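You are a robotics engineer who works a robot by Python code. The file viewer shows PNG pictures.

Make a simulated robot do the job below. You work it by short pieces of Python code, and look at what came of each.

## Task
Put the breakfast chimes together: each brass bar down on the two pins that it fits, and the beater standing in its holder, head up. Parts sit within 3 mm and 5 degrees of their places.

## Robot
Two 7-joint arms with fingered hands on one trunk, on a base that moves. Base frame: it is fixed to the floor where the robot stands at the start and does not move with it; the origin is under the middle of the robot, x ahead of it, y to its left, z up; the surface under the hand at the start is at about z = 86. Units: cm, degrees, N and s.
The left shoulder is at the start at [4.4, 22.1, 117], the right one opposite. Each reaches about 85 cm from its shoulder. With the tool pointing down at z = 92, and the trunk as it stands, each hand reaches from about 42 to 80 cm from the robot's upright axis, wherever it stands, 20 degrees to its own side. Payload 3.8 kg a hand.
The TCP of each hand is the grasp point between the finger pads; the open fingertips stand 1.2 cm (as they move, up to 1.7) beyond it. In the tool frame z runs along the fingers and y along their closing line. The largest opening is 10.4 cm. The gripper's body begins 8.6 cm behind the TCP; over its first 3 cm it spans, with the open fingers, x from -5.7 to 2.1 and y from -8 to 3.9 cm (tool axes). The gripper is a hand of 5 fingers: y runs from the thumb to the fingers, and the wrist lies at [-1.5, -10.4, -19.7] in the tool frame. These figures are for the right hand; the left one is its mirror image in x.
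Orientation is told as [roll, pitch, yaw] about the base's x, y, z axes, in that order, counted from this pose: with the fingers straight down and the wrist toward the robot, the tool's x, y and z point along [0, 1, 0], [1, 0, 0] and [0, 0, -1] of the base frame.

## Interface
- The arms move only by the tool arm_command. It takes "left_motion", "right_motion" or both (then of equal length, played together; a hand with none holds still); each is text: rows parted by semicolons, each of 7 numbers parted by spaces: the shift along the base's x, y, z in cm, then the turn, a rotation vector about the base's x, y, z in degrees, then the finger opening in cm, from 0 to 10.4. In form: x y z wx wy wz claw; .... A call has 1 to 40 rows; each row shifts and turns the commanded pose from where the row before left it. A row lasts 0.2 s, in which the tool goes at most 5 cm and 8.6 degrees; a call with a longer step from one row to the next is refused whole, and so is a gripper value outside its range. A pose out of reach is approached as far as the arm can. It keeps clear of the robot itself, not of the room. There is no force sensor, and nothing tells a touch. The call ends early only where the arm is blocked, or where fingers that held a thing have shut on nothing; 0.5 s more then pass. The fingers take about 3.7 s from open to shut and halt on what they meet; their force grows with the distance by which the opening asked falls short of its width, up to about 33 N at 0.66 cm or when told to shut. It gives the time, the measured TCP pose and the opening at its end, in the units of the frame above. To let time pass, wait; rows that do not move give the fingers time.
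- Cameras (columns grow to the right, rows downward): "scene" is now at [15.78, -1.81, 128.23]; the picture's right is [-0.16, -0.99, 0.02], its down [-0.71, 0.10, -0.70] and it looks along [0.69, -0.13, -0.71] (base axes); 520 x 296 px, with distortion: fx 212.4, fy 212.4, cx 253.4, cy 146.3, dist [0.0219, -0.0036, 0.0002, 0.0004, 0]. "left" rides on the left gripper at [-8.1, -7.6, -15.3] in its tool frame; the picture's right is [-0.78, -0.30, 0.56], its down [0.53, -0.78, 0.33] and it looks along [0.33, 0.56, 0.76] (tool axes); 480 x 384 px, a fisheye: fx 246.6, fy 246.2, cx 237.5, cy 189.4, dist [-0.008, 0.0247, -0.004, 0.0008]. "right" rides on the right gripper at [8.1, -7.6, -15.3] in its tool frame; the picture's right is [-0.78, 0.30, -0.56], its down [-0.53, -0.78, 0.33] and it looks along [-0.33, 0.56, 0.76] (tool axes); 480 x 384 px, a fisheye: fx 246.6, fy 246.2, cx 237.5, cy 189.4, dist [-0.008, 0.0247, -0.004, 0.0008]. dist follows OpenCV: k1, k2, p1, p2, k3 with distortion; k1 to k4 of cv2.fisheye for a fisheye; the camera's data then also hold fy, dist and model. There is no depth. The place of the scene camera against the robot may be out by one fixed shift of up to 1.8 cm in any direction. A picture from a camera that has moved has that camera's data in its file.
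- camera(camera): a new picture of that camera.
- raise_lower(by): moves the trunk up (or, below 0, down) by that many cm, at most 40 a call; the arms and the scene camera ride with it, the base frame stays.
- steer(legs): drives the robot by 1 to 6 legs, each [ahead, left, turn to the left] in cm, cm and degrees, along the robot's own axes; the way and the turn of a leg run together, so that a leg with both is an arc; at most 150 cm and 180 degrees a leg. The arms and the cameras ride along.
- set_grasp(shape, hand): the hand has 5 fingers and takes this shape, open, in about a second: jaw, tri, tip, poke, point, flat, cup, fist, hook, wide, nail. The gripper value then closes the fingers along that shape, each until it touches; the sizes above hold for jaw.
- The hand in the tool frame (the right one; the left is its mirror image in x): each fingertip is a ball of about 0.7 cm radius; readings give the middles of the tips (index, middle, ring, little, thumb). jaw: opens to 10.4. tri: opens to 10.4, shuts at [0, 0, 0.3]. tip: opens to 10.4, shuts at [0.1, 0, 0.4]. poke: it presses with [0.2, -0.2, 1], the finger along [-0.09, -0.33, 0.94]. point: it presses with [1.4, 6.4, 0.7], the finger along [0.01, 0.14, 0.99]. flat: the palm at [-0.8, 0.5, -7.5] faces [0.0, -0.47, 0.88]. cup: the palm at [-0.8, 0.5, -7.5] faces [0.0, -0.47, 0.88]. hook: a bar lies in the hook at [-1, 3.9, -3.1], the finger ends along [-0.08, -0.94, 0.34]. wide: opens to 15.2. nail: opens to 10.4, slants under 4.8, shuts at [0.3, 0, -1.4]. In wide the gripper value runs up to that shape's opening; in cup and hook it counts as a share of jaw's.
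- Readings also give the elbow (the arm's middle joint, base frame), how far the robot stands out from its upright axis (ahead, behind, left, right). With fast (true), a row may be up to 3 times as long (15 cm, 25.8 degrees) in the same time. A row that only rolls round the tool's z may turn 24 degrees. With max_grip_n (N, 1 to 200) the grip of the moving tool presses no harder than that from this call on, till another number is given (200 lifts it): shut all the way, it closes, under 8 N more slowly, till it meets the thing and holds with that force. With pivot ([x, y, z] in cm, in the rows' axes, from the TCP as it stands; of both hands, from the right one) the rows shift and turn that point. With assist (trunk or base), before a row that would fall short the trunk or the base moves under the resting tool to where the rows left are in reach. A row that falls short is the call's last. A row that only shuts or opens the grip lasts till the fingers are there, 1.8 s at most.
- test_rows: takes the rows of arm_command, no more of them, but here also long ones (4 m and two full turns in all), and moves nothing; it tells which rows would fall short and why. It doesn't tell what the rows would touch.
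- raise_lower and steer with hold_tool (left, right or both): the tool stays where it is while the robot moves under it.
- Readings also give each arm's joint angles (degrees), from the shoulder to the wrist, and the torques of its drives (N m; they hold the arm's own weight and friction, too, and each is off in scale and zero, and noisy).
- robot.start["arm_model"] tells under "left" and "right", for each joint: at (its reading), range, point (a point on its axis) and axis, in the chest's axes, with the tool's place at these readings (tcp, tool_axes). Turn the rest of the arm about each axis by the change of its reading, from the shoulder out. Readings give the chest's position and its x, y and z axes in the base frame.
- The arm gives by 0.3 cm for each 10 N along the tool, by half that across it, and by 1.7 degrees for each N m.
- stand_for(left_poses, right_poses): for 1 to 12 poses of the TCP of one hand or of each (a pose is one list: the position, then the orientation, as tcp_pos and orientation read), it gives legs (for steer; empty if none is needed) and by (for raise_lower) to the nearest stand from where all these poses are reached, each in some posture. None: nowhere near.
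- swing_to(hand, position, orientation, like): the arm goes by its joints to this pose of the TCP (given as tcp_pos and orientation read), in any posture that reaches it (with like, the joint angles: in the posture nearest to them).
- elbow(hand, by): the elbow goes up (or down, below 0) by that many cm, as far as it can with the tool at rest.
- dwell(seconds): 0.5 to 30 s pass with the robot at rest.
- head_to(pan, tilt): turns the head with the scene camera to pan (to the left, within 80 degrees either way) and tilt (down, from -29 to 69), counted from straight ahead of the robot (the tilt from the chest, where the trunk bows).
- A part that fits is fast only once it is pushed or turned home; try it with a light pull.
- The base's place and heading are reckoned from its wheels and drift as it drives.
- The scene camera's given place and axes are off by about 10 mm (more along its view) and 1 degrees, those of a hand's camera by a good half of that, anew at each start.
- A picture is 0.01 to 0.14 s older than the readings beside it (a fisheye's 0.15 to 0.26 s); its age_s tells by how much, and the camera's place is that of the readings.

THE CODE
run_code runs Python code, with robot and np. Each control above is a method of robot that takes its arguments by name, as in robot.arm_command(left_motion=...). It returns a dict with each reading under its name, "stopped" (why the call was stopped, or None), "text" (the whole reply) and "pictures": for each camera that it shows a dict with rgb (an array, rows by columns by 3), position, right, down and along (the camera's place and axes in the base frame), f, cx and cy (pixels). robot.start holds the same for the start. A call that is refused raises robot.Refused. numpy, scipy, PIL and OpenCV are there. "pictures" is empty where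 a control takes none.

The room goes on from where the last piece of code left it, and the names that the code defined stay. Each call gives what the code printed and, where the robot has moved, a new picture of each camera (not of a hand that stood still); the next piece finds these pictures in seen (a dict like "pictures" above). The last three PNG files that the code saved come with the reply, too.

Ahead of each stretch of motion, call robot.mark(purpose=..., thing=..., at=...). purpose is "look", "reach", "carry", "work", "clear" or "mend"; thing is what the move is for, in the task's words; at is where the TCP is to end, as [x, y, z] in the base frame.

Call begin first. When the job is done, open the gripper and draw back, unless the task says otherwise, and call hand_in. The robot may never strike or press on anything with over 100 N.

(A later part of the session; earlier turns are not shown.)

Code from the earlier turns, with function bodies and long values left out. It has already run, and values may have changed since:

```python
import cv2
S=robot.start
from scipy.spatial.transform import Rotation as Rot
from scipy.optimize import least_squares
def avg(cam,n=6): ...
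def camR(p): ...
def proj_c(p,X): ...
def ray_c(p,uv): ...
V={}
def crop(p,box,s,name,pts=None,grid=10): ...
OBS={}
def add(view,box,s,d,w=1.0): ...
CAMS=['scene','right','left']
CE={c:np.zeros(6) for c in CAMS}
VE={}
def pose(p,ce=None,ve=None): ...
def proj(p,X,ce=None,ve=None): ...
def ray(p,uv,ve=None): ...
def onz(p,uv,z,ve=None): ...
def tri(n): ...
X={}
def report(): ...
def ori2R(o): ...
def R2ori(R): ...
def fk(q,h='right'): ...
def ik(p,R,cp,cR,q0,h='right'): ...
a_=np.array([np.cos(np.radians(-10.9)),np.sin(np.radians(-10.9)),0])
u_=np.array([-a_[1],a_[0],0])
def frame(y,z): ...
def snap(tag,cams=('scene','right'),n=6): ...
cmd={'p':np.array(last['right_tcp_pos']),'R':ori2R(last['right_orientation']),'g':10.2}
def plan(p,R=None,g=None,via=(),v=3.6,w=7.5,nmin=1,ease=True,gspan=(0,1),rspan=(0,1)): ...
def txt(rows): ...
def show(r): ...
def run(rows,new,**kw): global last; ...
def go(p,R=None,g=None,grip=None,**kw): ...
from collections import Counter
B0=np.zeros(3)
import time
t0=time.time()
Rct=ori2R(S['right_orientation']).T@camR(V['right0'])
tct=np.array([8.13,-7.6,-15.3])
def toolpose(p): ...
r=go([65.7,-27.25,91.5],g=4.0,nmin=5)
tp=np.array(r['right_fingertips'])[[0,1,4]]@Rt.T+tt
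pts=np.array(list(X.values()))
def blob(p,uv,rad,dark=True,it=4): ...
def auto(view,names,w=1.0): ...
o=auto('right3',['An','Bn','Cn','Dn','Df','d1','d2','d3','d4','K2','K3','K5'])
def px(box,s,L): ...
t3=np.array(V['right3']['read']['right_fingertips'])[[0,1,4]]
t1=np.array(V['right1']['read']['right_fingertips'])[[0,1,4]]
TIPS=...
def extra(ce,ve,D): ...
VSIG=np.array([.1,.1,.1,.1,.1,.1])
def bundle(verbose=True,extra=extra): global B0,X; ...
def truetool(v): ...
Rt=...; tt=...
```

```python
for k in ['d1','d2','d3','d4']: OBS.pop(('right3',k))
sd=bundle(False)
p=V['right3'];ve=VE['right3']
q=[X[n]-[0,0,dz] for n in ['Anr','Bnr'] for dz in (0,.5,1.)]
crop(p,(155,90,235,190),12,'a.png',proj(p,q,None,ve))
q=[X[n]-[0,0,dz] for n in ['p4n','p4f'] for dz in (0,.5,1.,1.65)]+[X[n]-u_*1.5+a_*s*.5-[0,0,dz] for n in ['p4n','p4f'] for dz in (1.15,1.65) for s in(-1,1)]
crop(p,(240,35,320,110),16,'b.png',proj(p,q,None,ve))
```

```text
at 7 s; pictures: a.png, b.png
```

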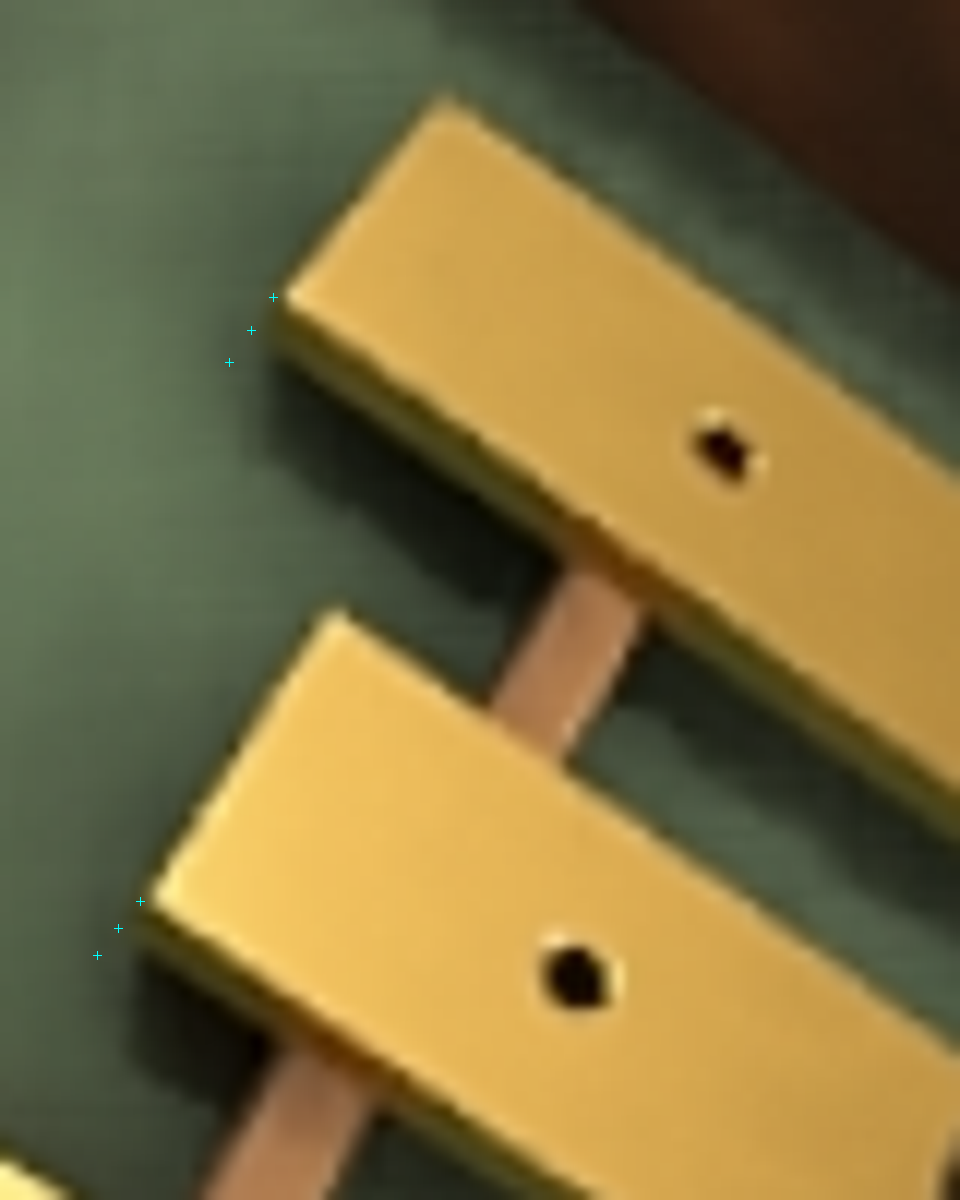

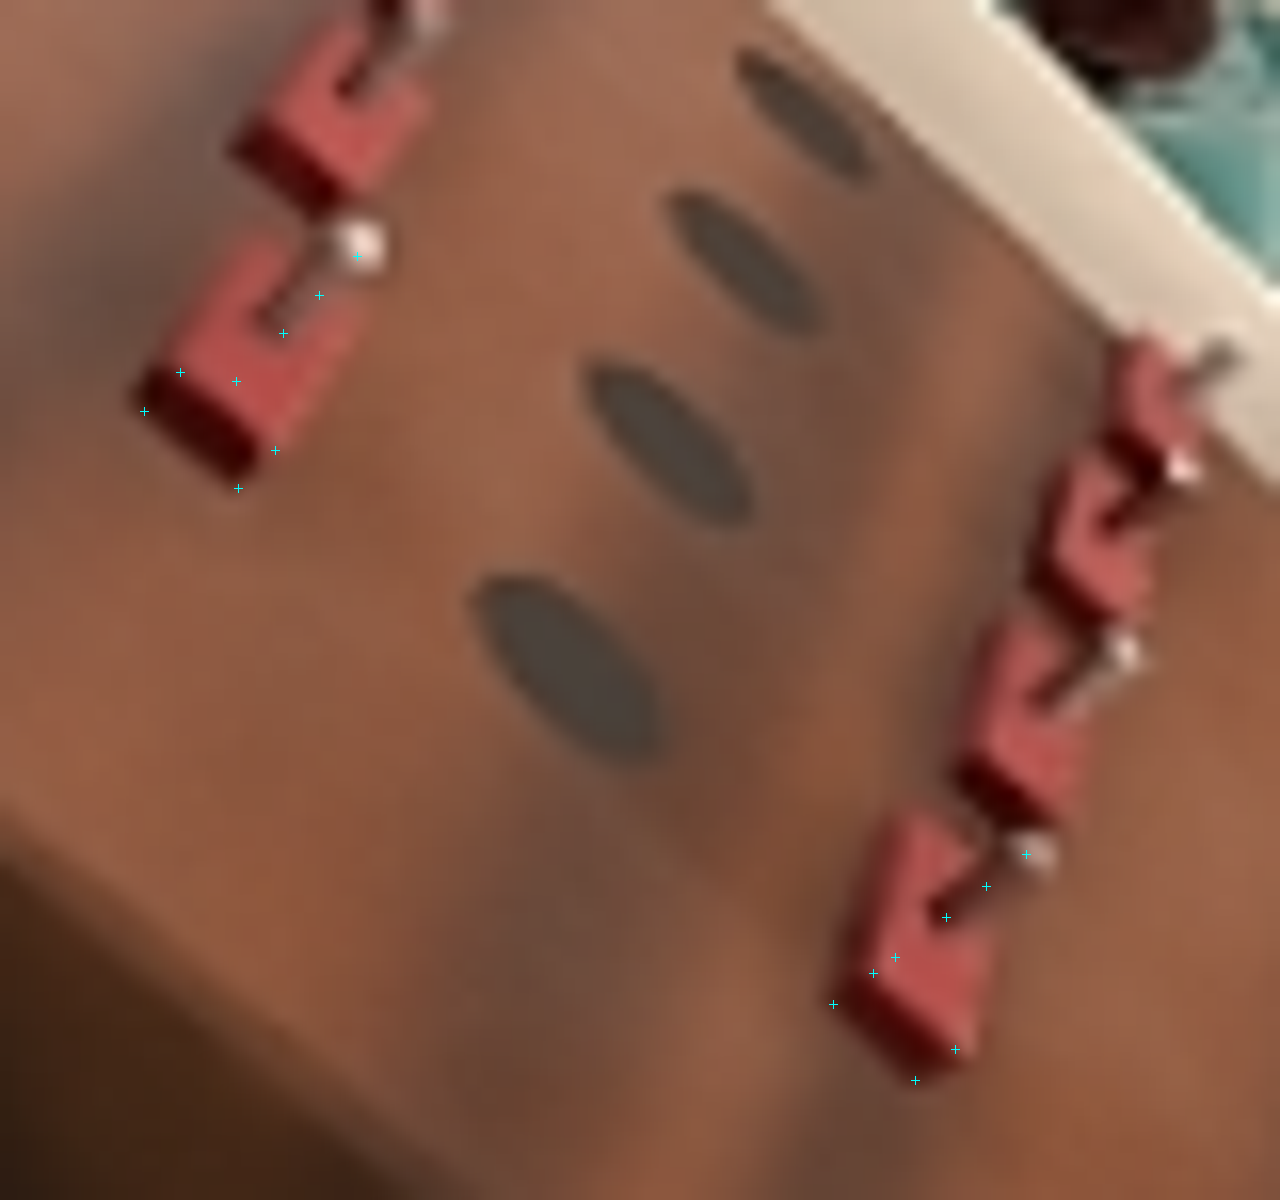

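```python
r=go(cmd['p']+[0,0,-2.8]-u_*0.08,nmin=5)
r=run(np.array([[0,0,0,0,0,0,2.2]]),{'g':2.2},max_grip_n=20)
snap('4')
crop(V['right4'],(20,100,330,384),4,'a.png')
crop(V['scene4'],(330,90,450,190),10,'b.png')
```

```text
t 8.8 stopped None tcp [65.55, -27.47, 88.83] [-0.2, -0.3, 78.9] g 3.97 | cmd [ 65.68 -27.33  88.7 ] [ 0.   0.  79.1]
  tips [[0.87, 2.72, 0.39], [-0.95, 2.63, 0.31], [0.08, -2.91, 0.37]] q [35.4, 58.0, -8.6, 68.8, 91.6, -92.2, -76.8] tau [9.1, 6.65, 6.01, 4.11, 0.71, 0.11, -0.09] chest [9.0, 8.06, 117.5]
t 10.1 stopped None tcp [65.71, -27.57, 88.64] [-0.2, -0.2, 79.0] g 2.59 | cmd [ 65.68 -27.33  88.7 ] [ 0.   0.  79.1]
  tips [[0.95, 1.98, 0.4], [-0.93, 1.98, 0.32], [-0.06, -2.07, 0.31]] q [35.4, 57.9, -8.7, 68.7, 91.5, -92.2, -77.0] tau [11.14, 7.11, 6.49, 4.94, 0.89, 0.15, -0.02] chest [9.03, 8.07, 117.5]
at 10 s; pictures: scene, right, a.png, b.png
```

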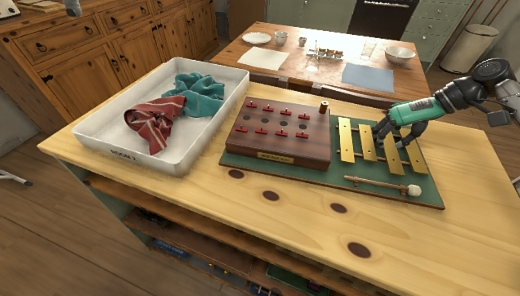

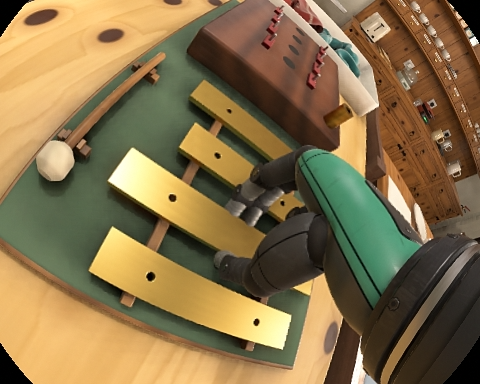

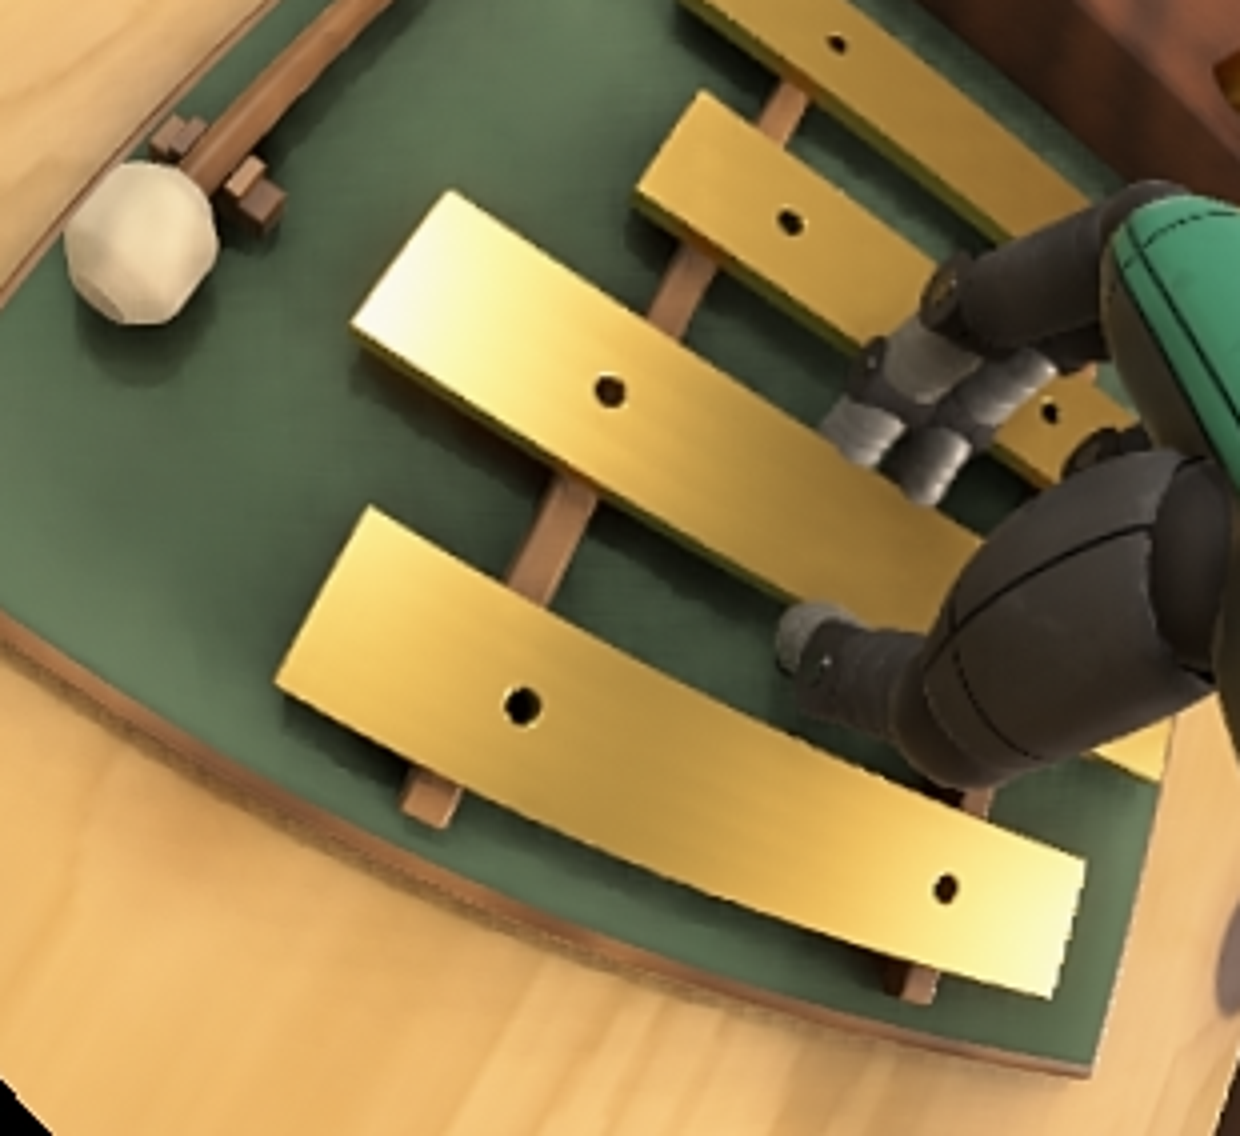

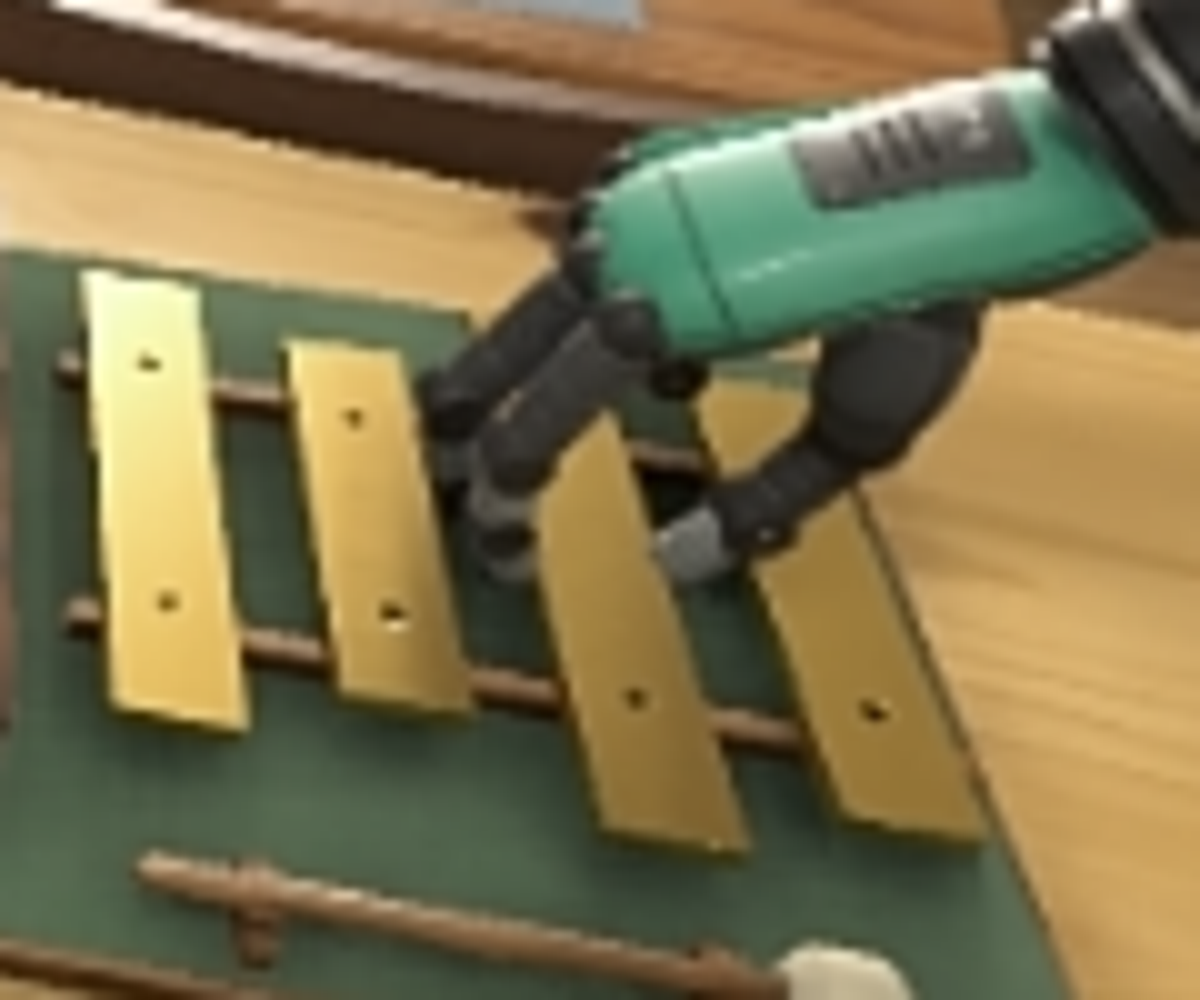

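```python
robot.mark(purpose='carry',thing='longest brass bar',at=[71.2,11.3,92.8])
p0=cmd['p'].copy()
r=go(p0+[0,0,8.5]+u_*4,via=[p0+[0,0,6]],v=1.8)
snap('5')
crop(V['right5'],(20,100,330,384),4,'a.png')
crop(V['scene5'],(320,60,460,170),9,'b.png')
print(blob(V['right4'],(172,197),7),blob(V['right5'],(172,197),7))
```

```text
t 12.2 stopped None tcp [66.42, -23.3, 97.29] [-0.1, -0.1, 79.0] g 2.57 | cmd [ 66.44 -23.4   97.2 ] [ 0.   0.  79.1]
  tips [[0.95, 1.98, 0.4], [-0.93, 1.98, 0.38], [-0.06, -2.07, 0.31]] q [45.7, 57.4, -10.6, 75.2, 90.8, -98.6, -64.8] tau [12.58, 6.42, 8.15, 5.23, 1.17, 0.36, -0.05] chest [9.07, 8.07, 117.4]
[172.06 197.5 ] [170.85 198.69]
at 12 s; pictures: scene, right, a.png, b.png
```

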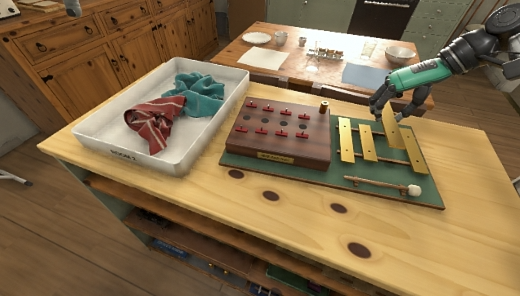

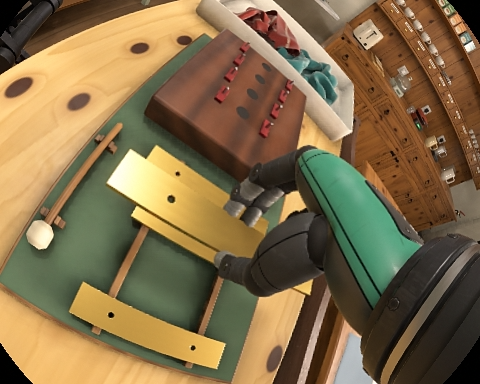

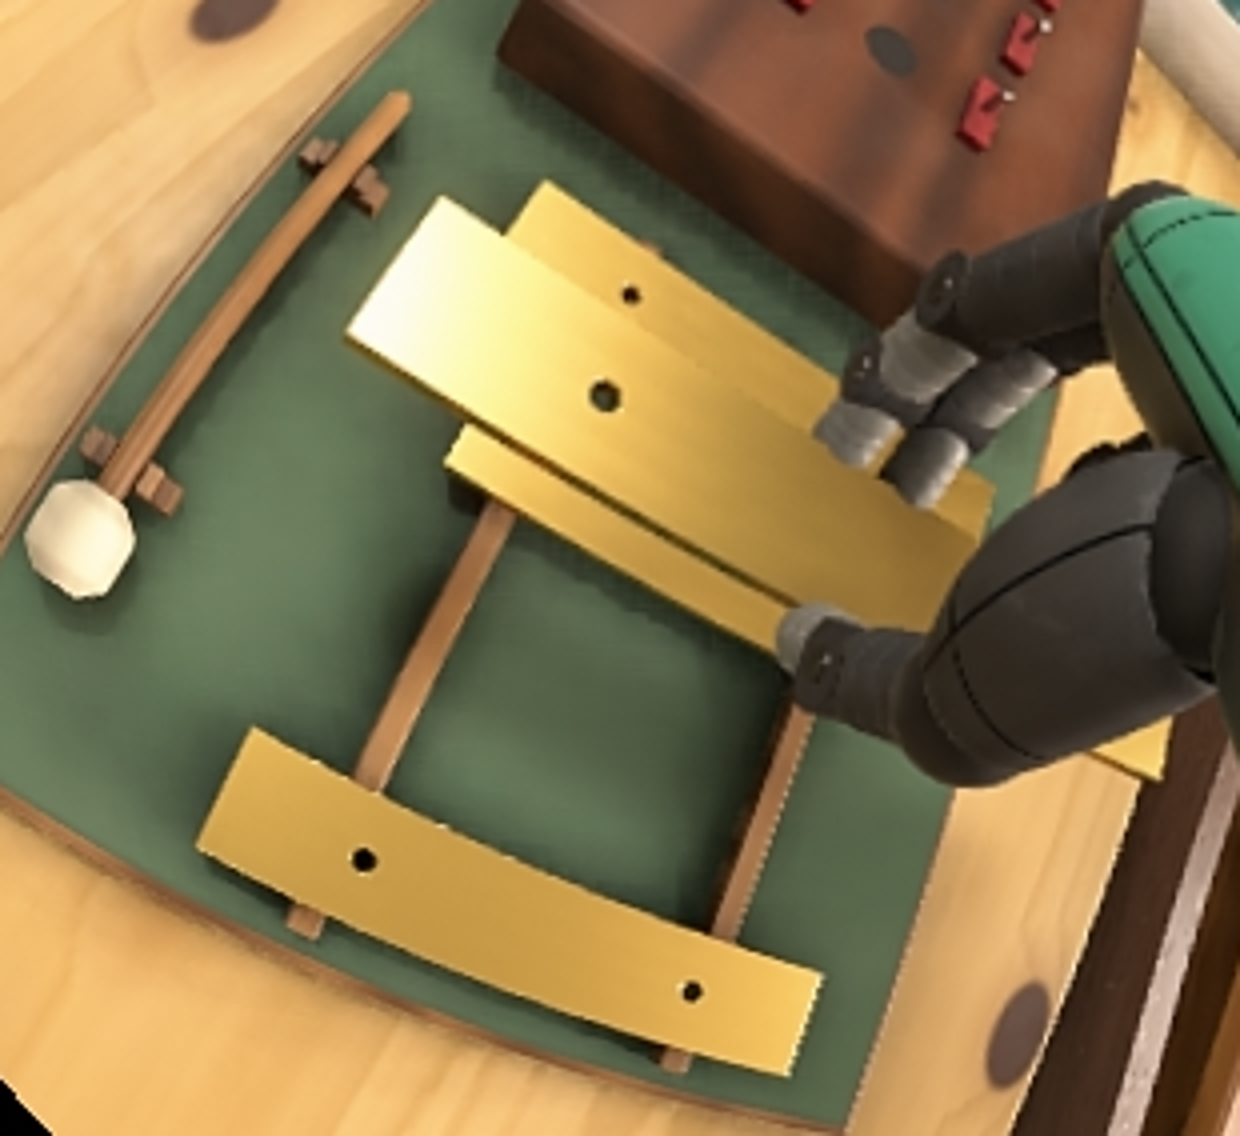

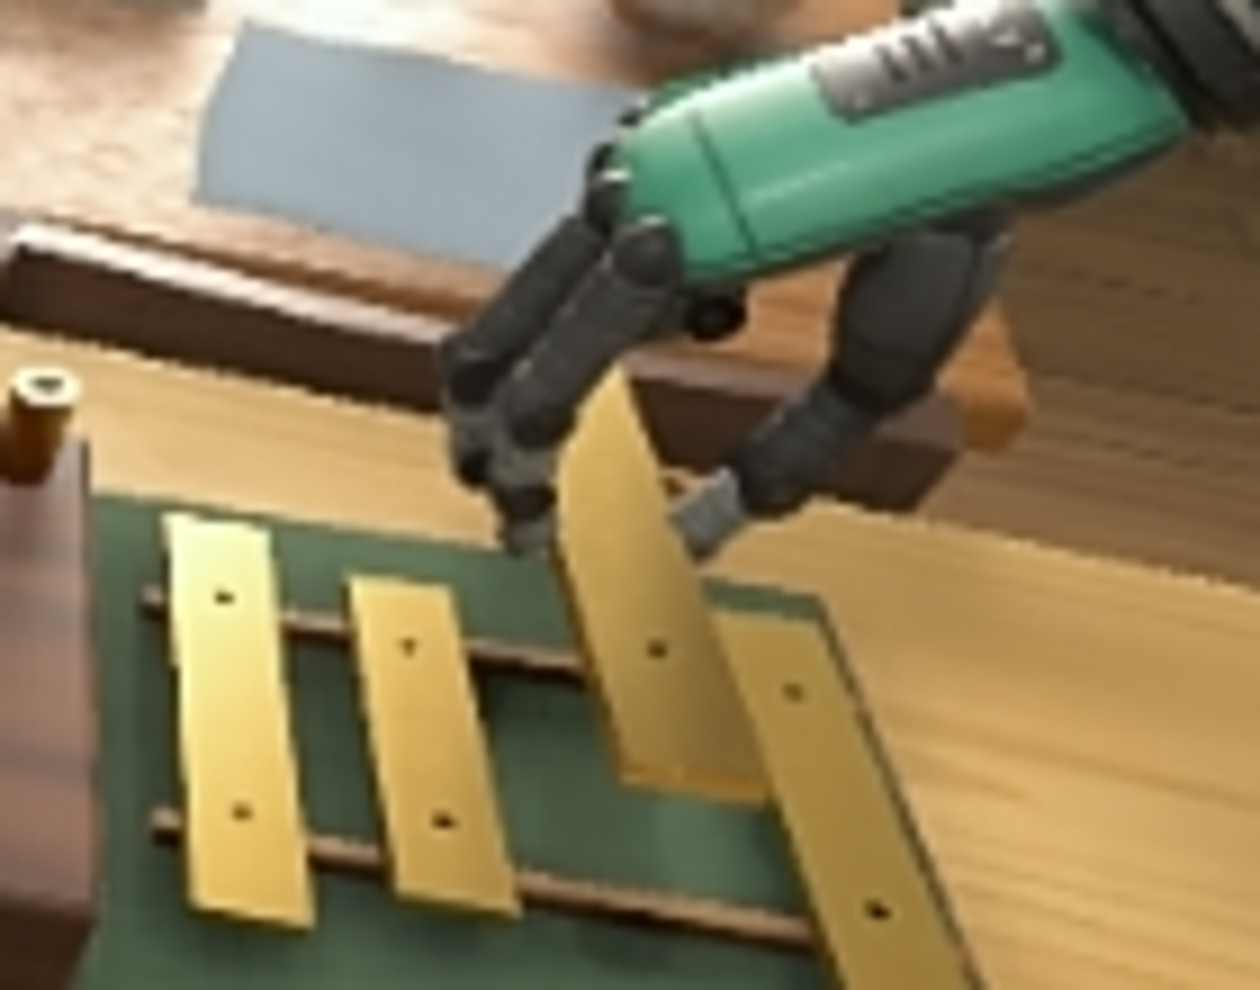

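```python
tgt=(X['p1f']+X['p1n'])/2
h=np.r_[tgt[:2],95.4]-u_*3.3
r=go(h,via=[np.r_[tgt[:2],97.4]-u_*14],v=3.2)
snap('6',CAMS)
pts=np.array([X[n] for n in X if n[0] in 'pdHK'])
crop(V['right6'],(20,100,330,384),4,'a.png',proj(V['right6'],pts))
crop(V['scene6'],(210,60,340,160),10,'b.png',proj(V['scene6'],pts))
crop(V['left6'],(370,90,480,270),7,'c.png',proj(V['left6'],pts))
```

```text
t 16.0 stopped None tcp [70.45, 8.05, 95.27] [-0.2, -0.1, 79.0] g 2.56 | cmd [70.52  8.04 95.4 ] [ 0.   0.  79.1]
  tips [[0.95, 1.98, 0.4], [-0.93, 1.98, 0.38], [0.12, -2.13, 0.37]] q [63.1, 25.0, -33.7, 73.2, 70.4, -85.2, -40.1] tau [17.85, 0.75, 7.33, 7.41, 0.85, 0.56, 0.06] chest [9.21, 8.11, 117.31]
at 16 s; pictures: scene, right, a.png, b.png, c.png
```

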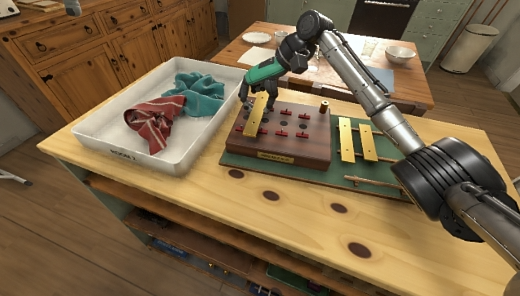

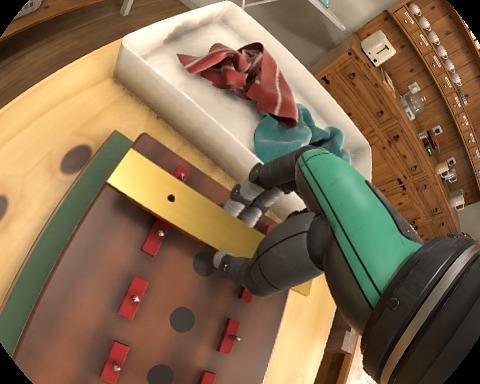

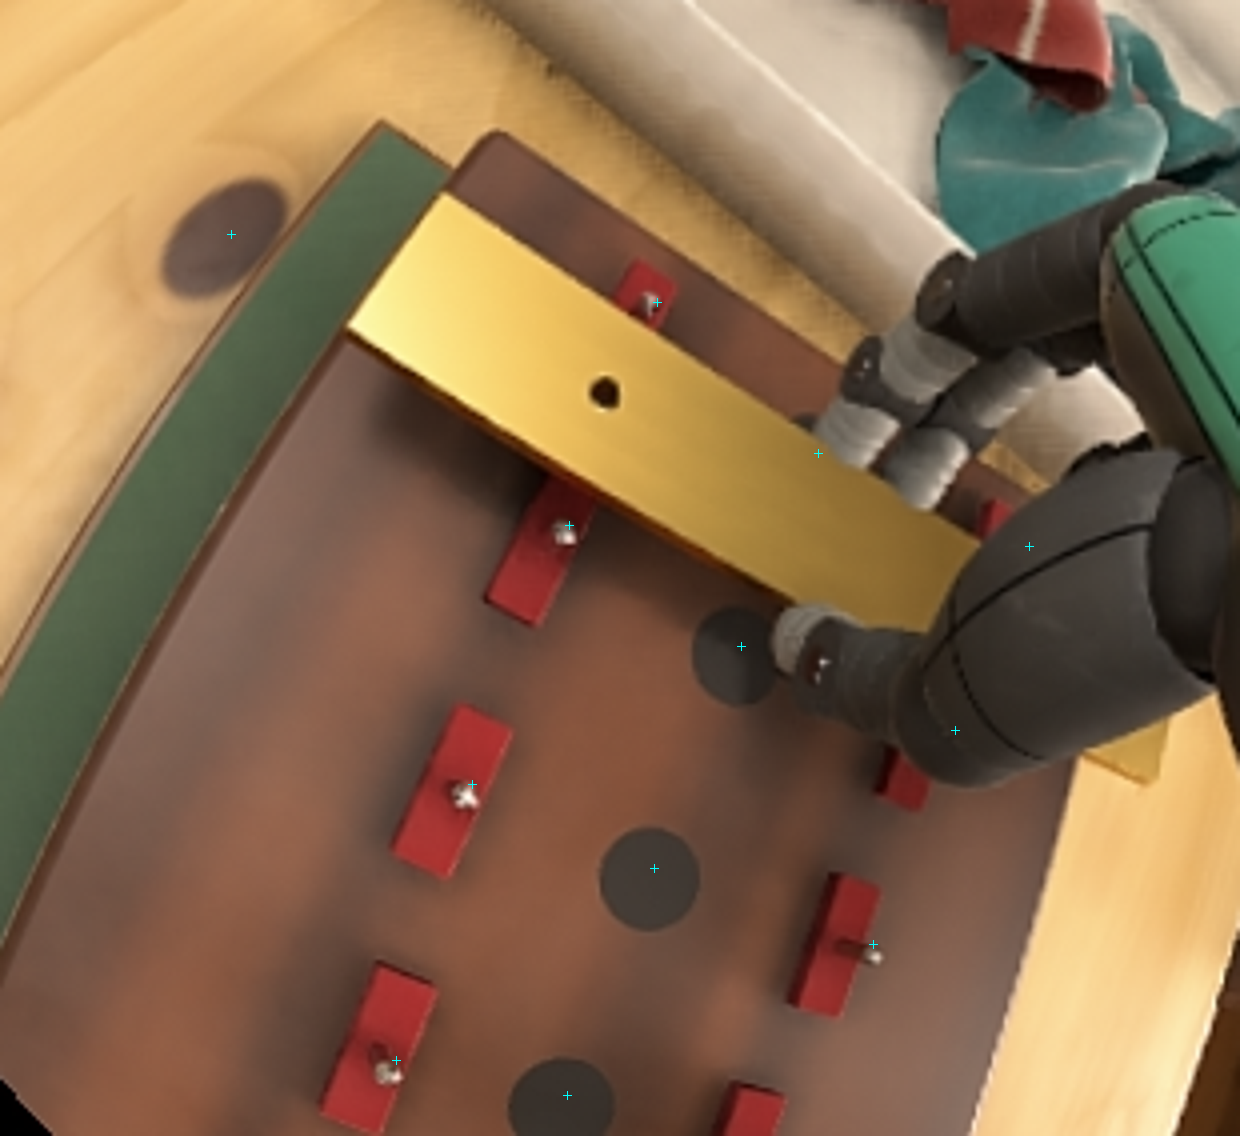

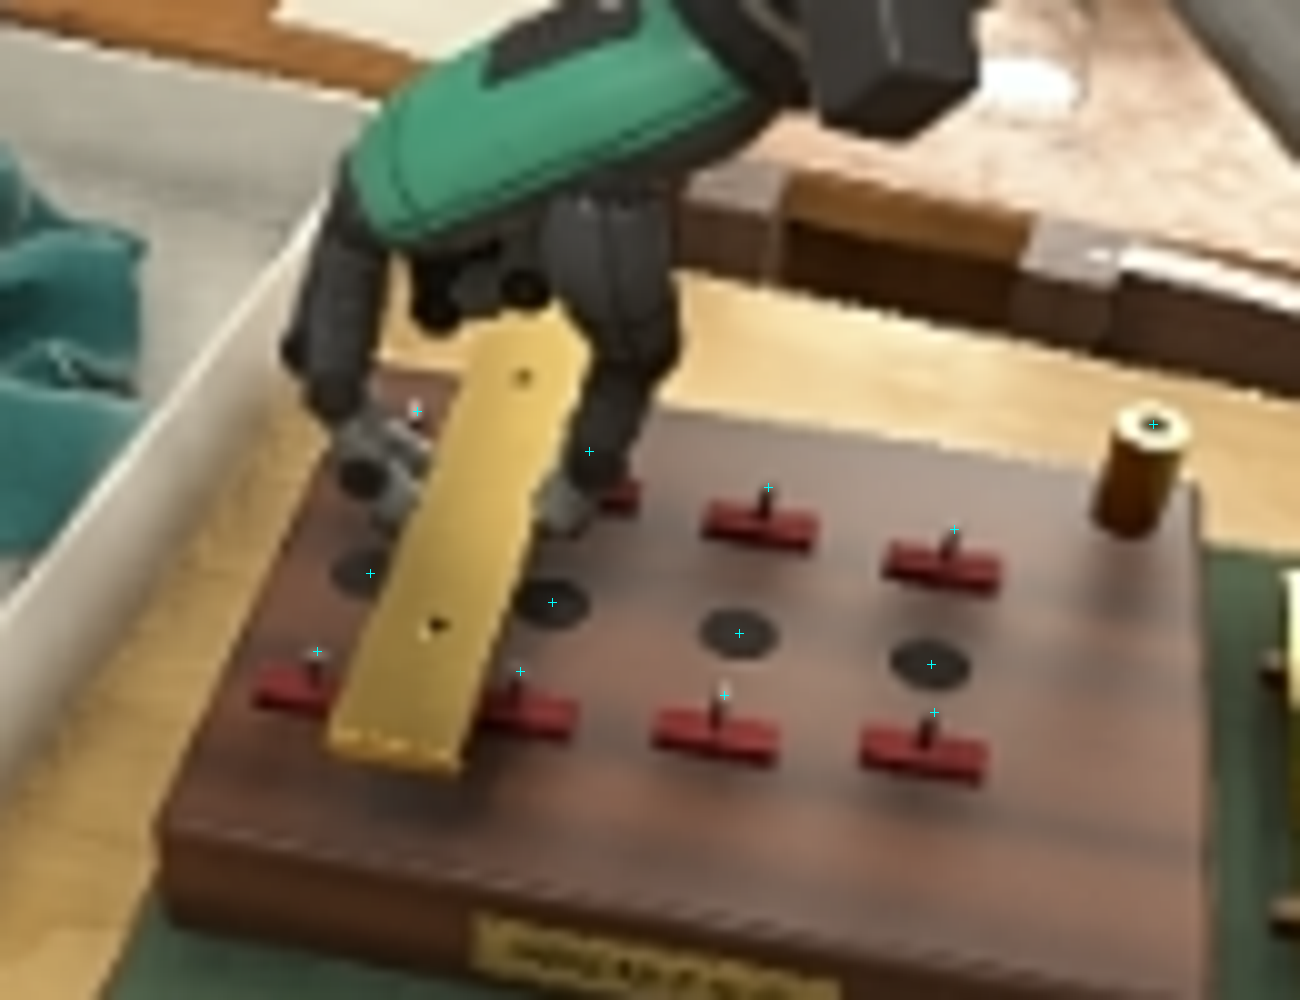

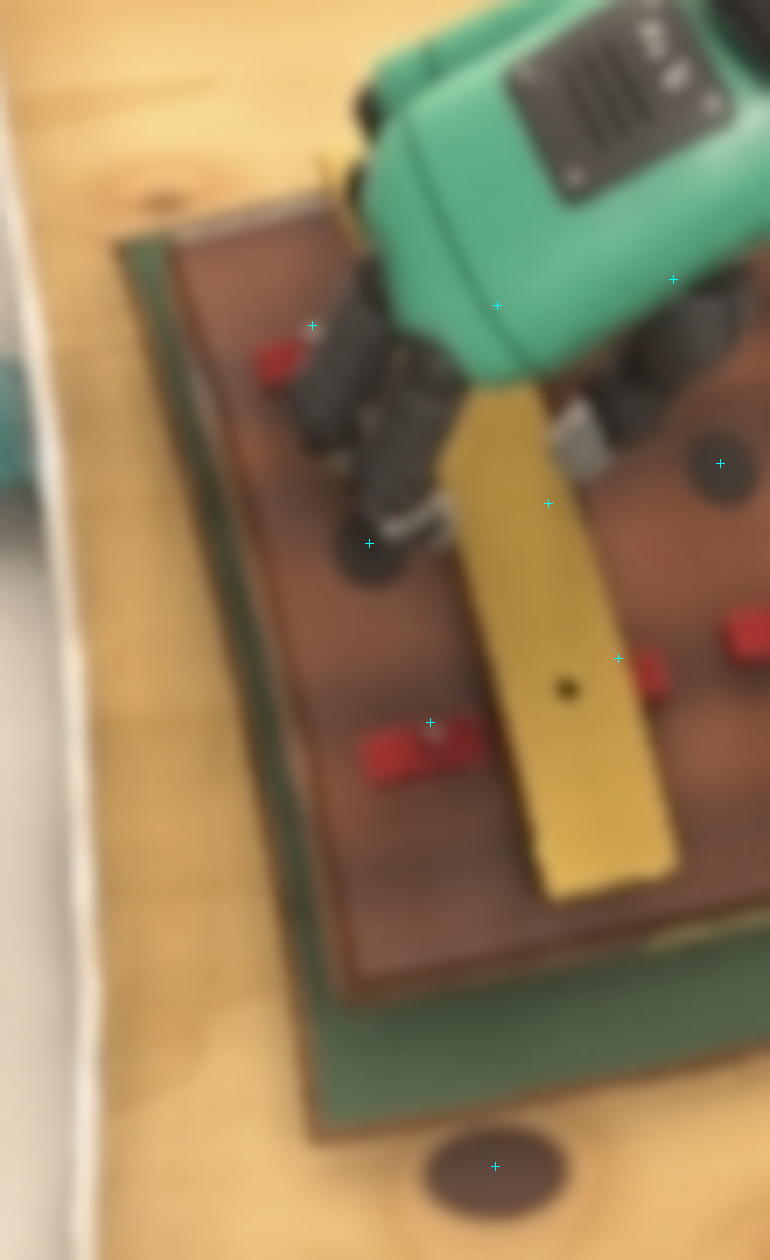

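```python
from scipy import ndimage as ndi
from scipy.optimize import minimize
def setaxes():
    global a_,u_
    d=X['d1']-X['d4'];d[2]=0;u_=d/np.linalg.norm(d);a_=np.array([u_[1],-u_[0],0])
setaxes()
PAD=[1.52,.52,.5]
def circ(c,r,n=32):
    t=np.linspace(0,2*np.pi,n,endpoint=False);return c+r*np.c_[np.cos(t),np.sin(t),0*t]
def shapes(n,c=None):
    c=X[n] if c is None else c
    if n[0]=='d': return [circ(c,1.02)]
    if n[0]=='q':
        top=np.array([c+u_*PAD[0]*i+a_*PAD[1]*j for i,j in [(1,1),(1,-1),(-1,-1),(-1,1)]])
        return [np.r_[top,top-[0,0,PAD[2]]],top,np.r_[circ(c,.2),circ(c+[0,0,1.1],.2)],np.r_[circ(c+[0,0,1.05],.2),circ(c+[0,0,1.35],.08)]]
    return [circ(c,.29)]
def fitshape(p,polys,ve=None,marg=3,rng=3,blur=None,ret=False):
    ss=6;P2=[proj(p,q,None,ve) for q in polys];al=np.vstack(P2)
    blur=blur or {'right':.7,'scene':.6,'left':1.2}[p['cam']]
    x0,y0=np.floor(al.min(0)-marg-rng-2).astype(int);x1,y1=np.ceil(al.max(0)+marg+rng+3).astype(int)
    lab=np.zeros(((y1-y0)*ss,(x1-x0)*ss),np.uint8)
    for i,q in enumerate(P2):
        h=cv2.convexHull(np.round((((q-[x0,y0])+.5)*ss-.5)*16).astype(np.int32));cv2.fillConvexPoly(lab,h,i+1,shift=4)
    M=[ndi.gaussian_filter((lab==i+1).astype(float),blur*ss) for i in range(len(P2))]
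    M2=[ndi.gaussian_filter((lab==i+1).astype(float),np.hypot(blur,.7)*ss) for i in range(len(P2))]
    dist=ndi.distance_transform_edt(lab==0)/ss
    H,W=p['rgb'].shape[:2];yy,xx=np.mgrid[max(y0,0):min(y1,H),max(x0,0):min(x1,W)]
    ycc=cv2.cvtColor(p['rgb'].astype(np.float32)/255,cv2.COLOR_RGB2YCrCb)*255
    def samp(A,s,xx,yy): return ndi.map_coordinates(A,[(yy-y0-s[1]+.5)*ss-.5,(xx-x0-s[0]+.5)*ss-.5],order=1,mode='nearest')
    s=np.zeros(2)
    for it in range(2):
        m=samp(dist,s,xx,yy)<(marg+(rng*.6 if it==0 else 0));xs,ys=xx[m],yy[m];Y=ycc[ys,xs].astype(float)
        base=[np.ones(len(xs)),xs-xs.mean(),ys-ys.mean()]
        def cost(s):
            c=0
            for MM,YY in((M,Y[:,:1]),(M2,Y[:,1:])):
                A=np.array(base+[samp(k,s,xs,ys) for k in MM]).T;e=YY-A@np.linalg.lstsq(A,YY,rcond=None)[0];c+=(e**2).sum()
            return c/len(xs)
        if it==0:
            G=[(i,j) for i in range(-rng,rng+1) for j in range(-rng,rng+1)];s=np.array(min(G,key=cost),float)
        o=minimize(cost,s,method='Nelder-Mead',options=dict(xatol=.01,fatol=1e-3,initial_simplex=s+np.array([[0,0],[.5,0],[0,.5]])));s=o.x
    return s,np.sqrt(o.fun)
def auto2(view,names,w=1.3,rng=3):
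    p=V[view];ve=VE.get(view);out=[]
    for n in names:
        s,e=fitshape(p,shapes(n),ve,rng=rng,marg=3 if p['cam']!='scene' else 2);uv=proj(p,X[n],None,ve)[0]+s
        OBS[(view,n)]=(uv[0],uv[1],w);out.append('%s(%.2f,%.2f|%.0f)'%(n,s[0],s[1],e))
    print(view,' '.join(out))
for i in '1234':
    for s in 'fn': X['q'+i+s]=np.r_[X['p'+i+s][:2],X['d1'][2]+.52]
QA=['q'+i+s for i in '1234' for s in 'fn'];DA=['d1','d2','d3','d4']
t0=time.time()
for v in ['scene0','right0','left0','scene1','right1','scene3']: auto2(v,QA+DA,rng=1)
auto2('right2',['q3n','q3f','q4n','q4f','d2','d3','d4'],rng=1)
auto2('right3',['q4n','q4f','d2','d3','d4'],rng=1)
auto2('right5',['q2n','q2f','q3n','q3f','q4n','q4f','d2','d3','d4','An','Dn','Df']);auto('right5',['K2','K3','K5'])
auto2('right6',['q3n','q4n','q3f','d3','d4'],rng=4);auto('right6',['K1'],.0001)
add('right6',(20,100),4,dict(p1n=(651,302),p2n=(565,532),p3n=(465,796),p4n=(388,1072),p3f=(873,956),K1=(225,238),d2=(738,656)),.5)
auto2('scene6',['q3n','q4n','q3f','q4f','d3','d4','An','Af'],rng=1);auto('scene6',['K2','K3','K5'])
add('scene6',(210,60),10,dict(p1f=(416,409)),.5)
add('left6',(370,90),7,dict(K1=(496,1172),p1f=(313,330),p1n=(432,733),d1=(371,549),d3=(721,468)),.5)
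print(time.time()-t0)
sd=bundle();report();print(time.time()-t0)
```

```text
scene0 q1f(-0.56,0.12|7) q1n(-0.80,0.33|7) q2f(-0.58,0.21|5) q2n(-0.80,0.15|6) q3f(-0.65,0.20|7) q3n(-0.65,0.26|6) q4f(-0.33,0.04|9) q4n(-0.63,0.32|13) d1(-0.58,0.19|3) d2(-0.52,0.16|3) d3(-0.42,0.08|4) d4(-0.47,0.11|5)
right0 q1f(-0.73,-0.04|13) q1n(-0.83,-0.06|11) q2f(-0.63,-0.35|9) q2n(-0.45,-0.27|10) q3f(-0.58,-0.33|8) q3n(-0.58,-0.34|10) q4f(-0.72,-0.67|7) q4n(-1.05,-0.26|8) d1(-0.75,-0.09|5) d2(-0.65,-0.11|4) d3(-0.59,-0.22|4) d4(-0.65,-0.15|4)
left0 q1f(-0.45,1.05|4) q1n(-0.68,1.23|4) q2f(-0.45,0.96|5) q2n(-0.69,0.68|5) q3f(-0.68,0.81|4) q3n(-0.64,0.77|4) q4f(-0.80,0.71|5) q4n(-0.71,0.52|5) d1(-0.74,0.96|3) d2(-0.63,0.81|2) d3(-0.75,0.74|2) d4(-0.64,0.68|3)
scene1 q1f(-0.08,0.45|8) q1n(-0.19,0.42|9) q2f(-0.08,0.28|10) q2n(-0.19,0.43|6) q3f(-0.03,0.36|12) q3n(-0.24,0.41|9) q4f(-0.07,0.26|12) q4n(-0.14,0.48|11) d1(-0.08,0.36|4) d2(0.14,0.35|6) d3(0.02,0.21|7) d4(0.04,0.32|8)
right1 q1f(-0.18,0.16|7) q1n(-0.27,0.02|9) q2f(-0.25,0.12|7) q2n(-0.19,-0.01|8) q3f(-0.33,0.05|7) q3n(0.03,-0.27|7) q4f(-0.17,-0.10|6) q4n(-0.41,-0.01|8) d1(-0.33,0.08|5) d2(-0.21,0.27|5) d3(-0.07,0.23|5) d4(-0.16,0.25|5)
scene3 q1f(-0.10,0.58|8) q1n(-0.15,0.80|6) q2f(-0.18,0.46|10) q2n(-0.08,0.69|6) q3f(-0.06,0.53|13) q3n(-0.20,0.56|10) q4f(-0.07,0.41|11) q4n(-0.08,0.67|11) d1(-0.08,0.53|4) d2(0.19,0.53|5) d3(0.05,0.33|8) d4(-0.08,0.42|7)
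right2 q3n(-0.08,0.06|14) q3f(-0.08,-0.04|15) q4n(-0.49,-0.53|9) q4f(0.19,-0.02|12) d2(-0.47,-0.24|5) d3(-0.36,-0.27|4) d4(-0.51,-0.18|4)
right3 q4n(-0.27,-0.45|13) q4f(-0.03,0.00|15) d2(-0.51,-0.25|5) d3(-0.42,-0.25|5) d4(-0.70,-0.38|5)
right5 q2n(0.19,-0.64|17) q2f(0.38,-0.54|16) q3n(0.44,-1.01|13) q3f(0.46,-0.71|12) q4n(0.08,-0.85|11) q4f(0.67,-0.32|11) d2(-0.05,-0.84|4) d3(0.08,-0.78|4) d4(-0.26,-0.77|4) An(0.10,-0.10|11) Dn(-0.29,0.58|17) Df(0.24,0.68|17)
right6 q3n(-1.14,3.22|11) q4n(-1.63,3.85|11) q3f(-1.17,2.40|11) d3(-1.76,2.55|7) d4(-1.69,2.42|6)
scene6 q3n(-0.31,0.25|9) q4n(-0.28,0.42|11) q3f(-0.19,0.31|10) q4f(-0.25,0.14|12) d3(-0.08,0.18|7) d4(-0.14,0.21|8) An(-0.29,-0.21|5) Af(-0.33,-0.25|7)
4.053358793258667
scene [-1.16  0.31  0.49  1.36 -0.6  -0.93] +- [0.13 0.14 0.13 0.16 0.15 0.16]
right [-0.21  0.23 -0.11  0.2  -0.12 -0.31] +- [0.11 0.09 0.13 0.05 0.06 0.1 ]
left [-0.1  -0.03  0.37  0.24 -0.38  1.48] +- [0.18 0.17 0.17 0.18 0.17 0.16]
B0 [0.02 0.08 0.  ] extra [-0.08 -0.7   0.01 -0.39 -0.1   0.68 -0.55  0.3  -1.24  0.2   0.55 -0.48 -0.08 -0.08  1.78  0.3 ]
left0 rms 0.20 [-0.03 -0.01  0.03  0.    0.02  0.01] []
left6 rms 0.24 [ 0.02  0.   -0.01  0.01 -0.04  0.01] []
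right0 rms 0.19 [ 0.04 -0.03  0.02  0.07  0.03 -0.08] []
right1 rms 0.11 [ 0.    0.08 -0.09  0.09  0.09  0.04] []
right2 rms 0.21 [ 0.06 -0.04 -0.01 -0.07 -0.05  0.05] []
right3 rms 0.07 [ 0.02  0.05  0.06  0.1  -0.03 -0.06] []
right5 rms 0.10 [-0.04 -0.06 -0.03 -0.03 -0.01  0.09] []
right6 rms 0.39 [-0.08  0.07  0.04 -0.   -0.07  0.08] [('p1n', array([0.2, 1.1]))]
scene0 rms 0.19 [ 0.03 -0.04  0.02 -0.03 -0.05  0.01] []
scene1 rms 0.10 [-0.01 -0.01 -0.02  0.04  0.03 -0.  ] []
scene3 rms 0.10 [-0.02  0.03 -0.02  0.    0.01 -0.01] []
scene6 rms 0.12 [-0.02  0.03  0.03  0.01  0.   -0.01] []
Af [ 72.47 -17.44  88.63] [0.09 0.07 0.1 ]
An [ 62.8  -15.55  88.63] [0.07 0.06 0.1 ]
Bf [ 70.39 -22.73  88.63] [0.08 0.07 0.1 ]
Bn [ 62.73 -21.24  88.63] [0.07 0.06 0.1 ]
Cf [ 70.93 -28.53  88.63] [0.1  0.08 0.1 ]
Cn [ 60.04 -26.41  88.63] [0.08 0.07 0.1 ]
Df [ 68.8  -33.86  88.63] [0.09 0.08 0.1 ]
Dn [ 59.96 -32.1   88.63] [0.09 0.08 0.1 ]
H [ 74.89 -10.54  94.85] [0.08 0.07 0.1 ]
K1 [55.65 12.95 86.  ] [0.1 0.1 0.1]
K2 [49.92  4.38 86.  ] [0.09 0.09 0.1 ]
K3 [ 47.55 -10.5   86.  ] [0.08 0.08 0.1 ]
K4 [ 82.94 -35.47  86.  ] [0.14 0.11 0.1 ]
K5 [ 38.94 -12.33  86.  ] [0.1  0.09 0.1 ]
d1 [70.99 11.17 91.65] [0.1  0.09 0.1 ]
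d2 [69.97  6.06 91.65] [0.09 0.08 0.1 ]
d3 [68.96  0.96 91.65] [0.08 0.07 0.1 ]
d4 [67.97 -4.12 91.65] [0.07 0.07 0.09]
head [ 51.45 -27.31  88.52] [0.1  0.09 0.14]
p1f [76.53 10.08 93.34] [0.11 0.1  0.1 ]
p1n [65.69 12.22 93.34] [0.1  0.09 0.1 ]
p2f [74.88  5.1  93.34] [0.1  0.09 0.1 ]
p2n [65.25  6.99 93.34] [0.09 0.08 0.1 ]
p3f [73.48  0.07 93.34] [0.09 0.08 0.1 ]
p3n [64.63  1.81 93.34] [0.08 0.07 0.1 ]
p4f [71.81 -4.91 93.34] [0.09 0.08 0.1 ]
p4n [64.25 -3.41 93.34] [0.08 0.07 0.1 ]
q1f [76.44 10.08 92.17] [0.12 0.1  0.12]
q1n [65.66 12.24 92.16] [0.11 0.09 0.11]
q2f [74.84  5.12 92.15] [0.1  0.09 0.1 ]
q2n [65.24  6.99 92.14] [0.09 0.08 0.1 ]
q3f [73.42  0.08 92.17] [0.08 0.07 0.1 ]
q3n [64.65  1.82 92.17] [0.08 0.07 0.1 ]
q4f [71.83 -4.89 92.17] [0.08 0.07 0.1 ]
q4n [64.22 -3.42 92.2 ] [0.07 0.07 0.09]
A c [ 67.63 -16.49  88.63] sp 9.85 ang -11.0 len 17.89 17.91 w 3.30 3.22 [ 67.64 -16.48  88.59]
B c [ 66.56 -21.99  88.63] sp 7.81 ang -11.0 len 14.24 14.32 w 3.30 3.20 [ 66.61 -22.03  88.59]
C c [ 65.49 -27.47  88.63] sp 11.09 ang -11.0 len 20.06 20.07 w 3.26 3.20 [ 65.48 -27.5   88.59]
D c [ 64.38 -32.98  88.63] sp 9.01 ang -11.3 len 16.35 16.39 w 3.16 3.16 [ 64.44 -33.01  88.59]
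p1 c [71.11 11.15 93.34] sp 11.05 ang -11.2 
p2 c [70.07  6.04 93.34] sp 9.81 ang -11.1 
p3 c [69.05  0.94 93.34] sp 9.02 ang -11.1 
p4 c [68.03 -4.16 93.34] sp 7.71 ang -11.2 
6.948977470397949
at 16 s; pictures: none, as the robot has not moved
```

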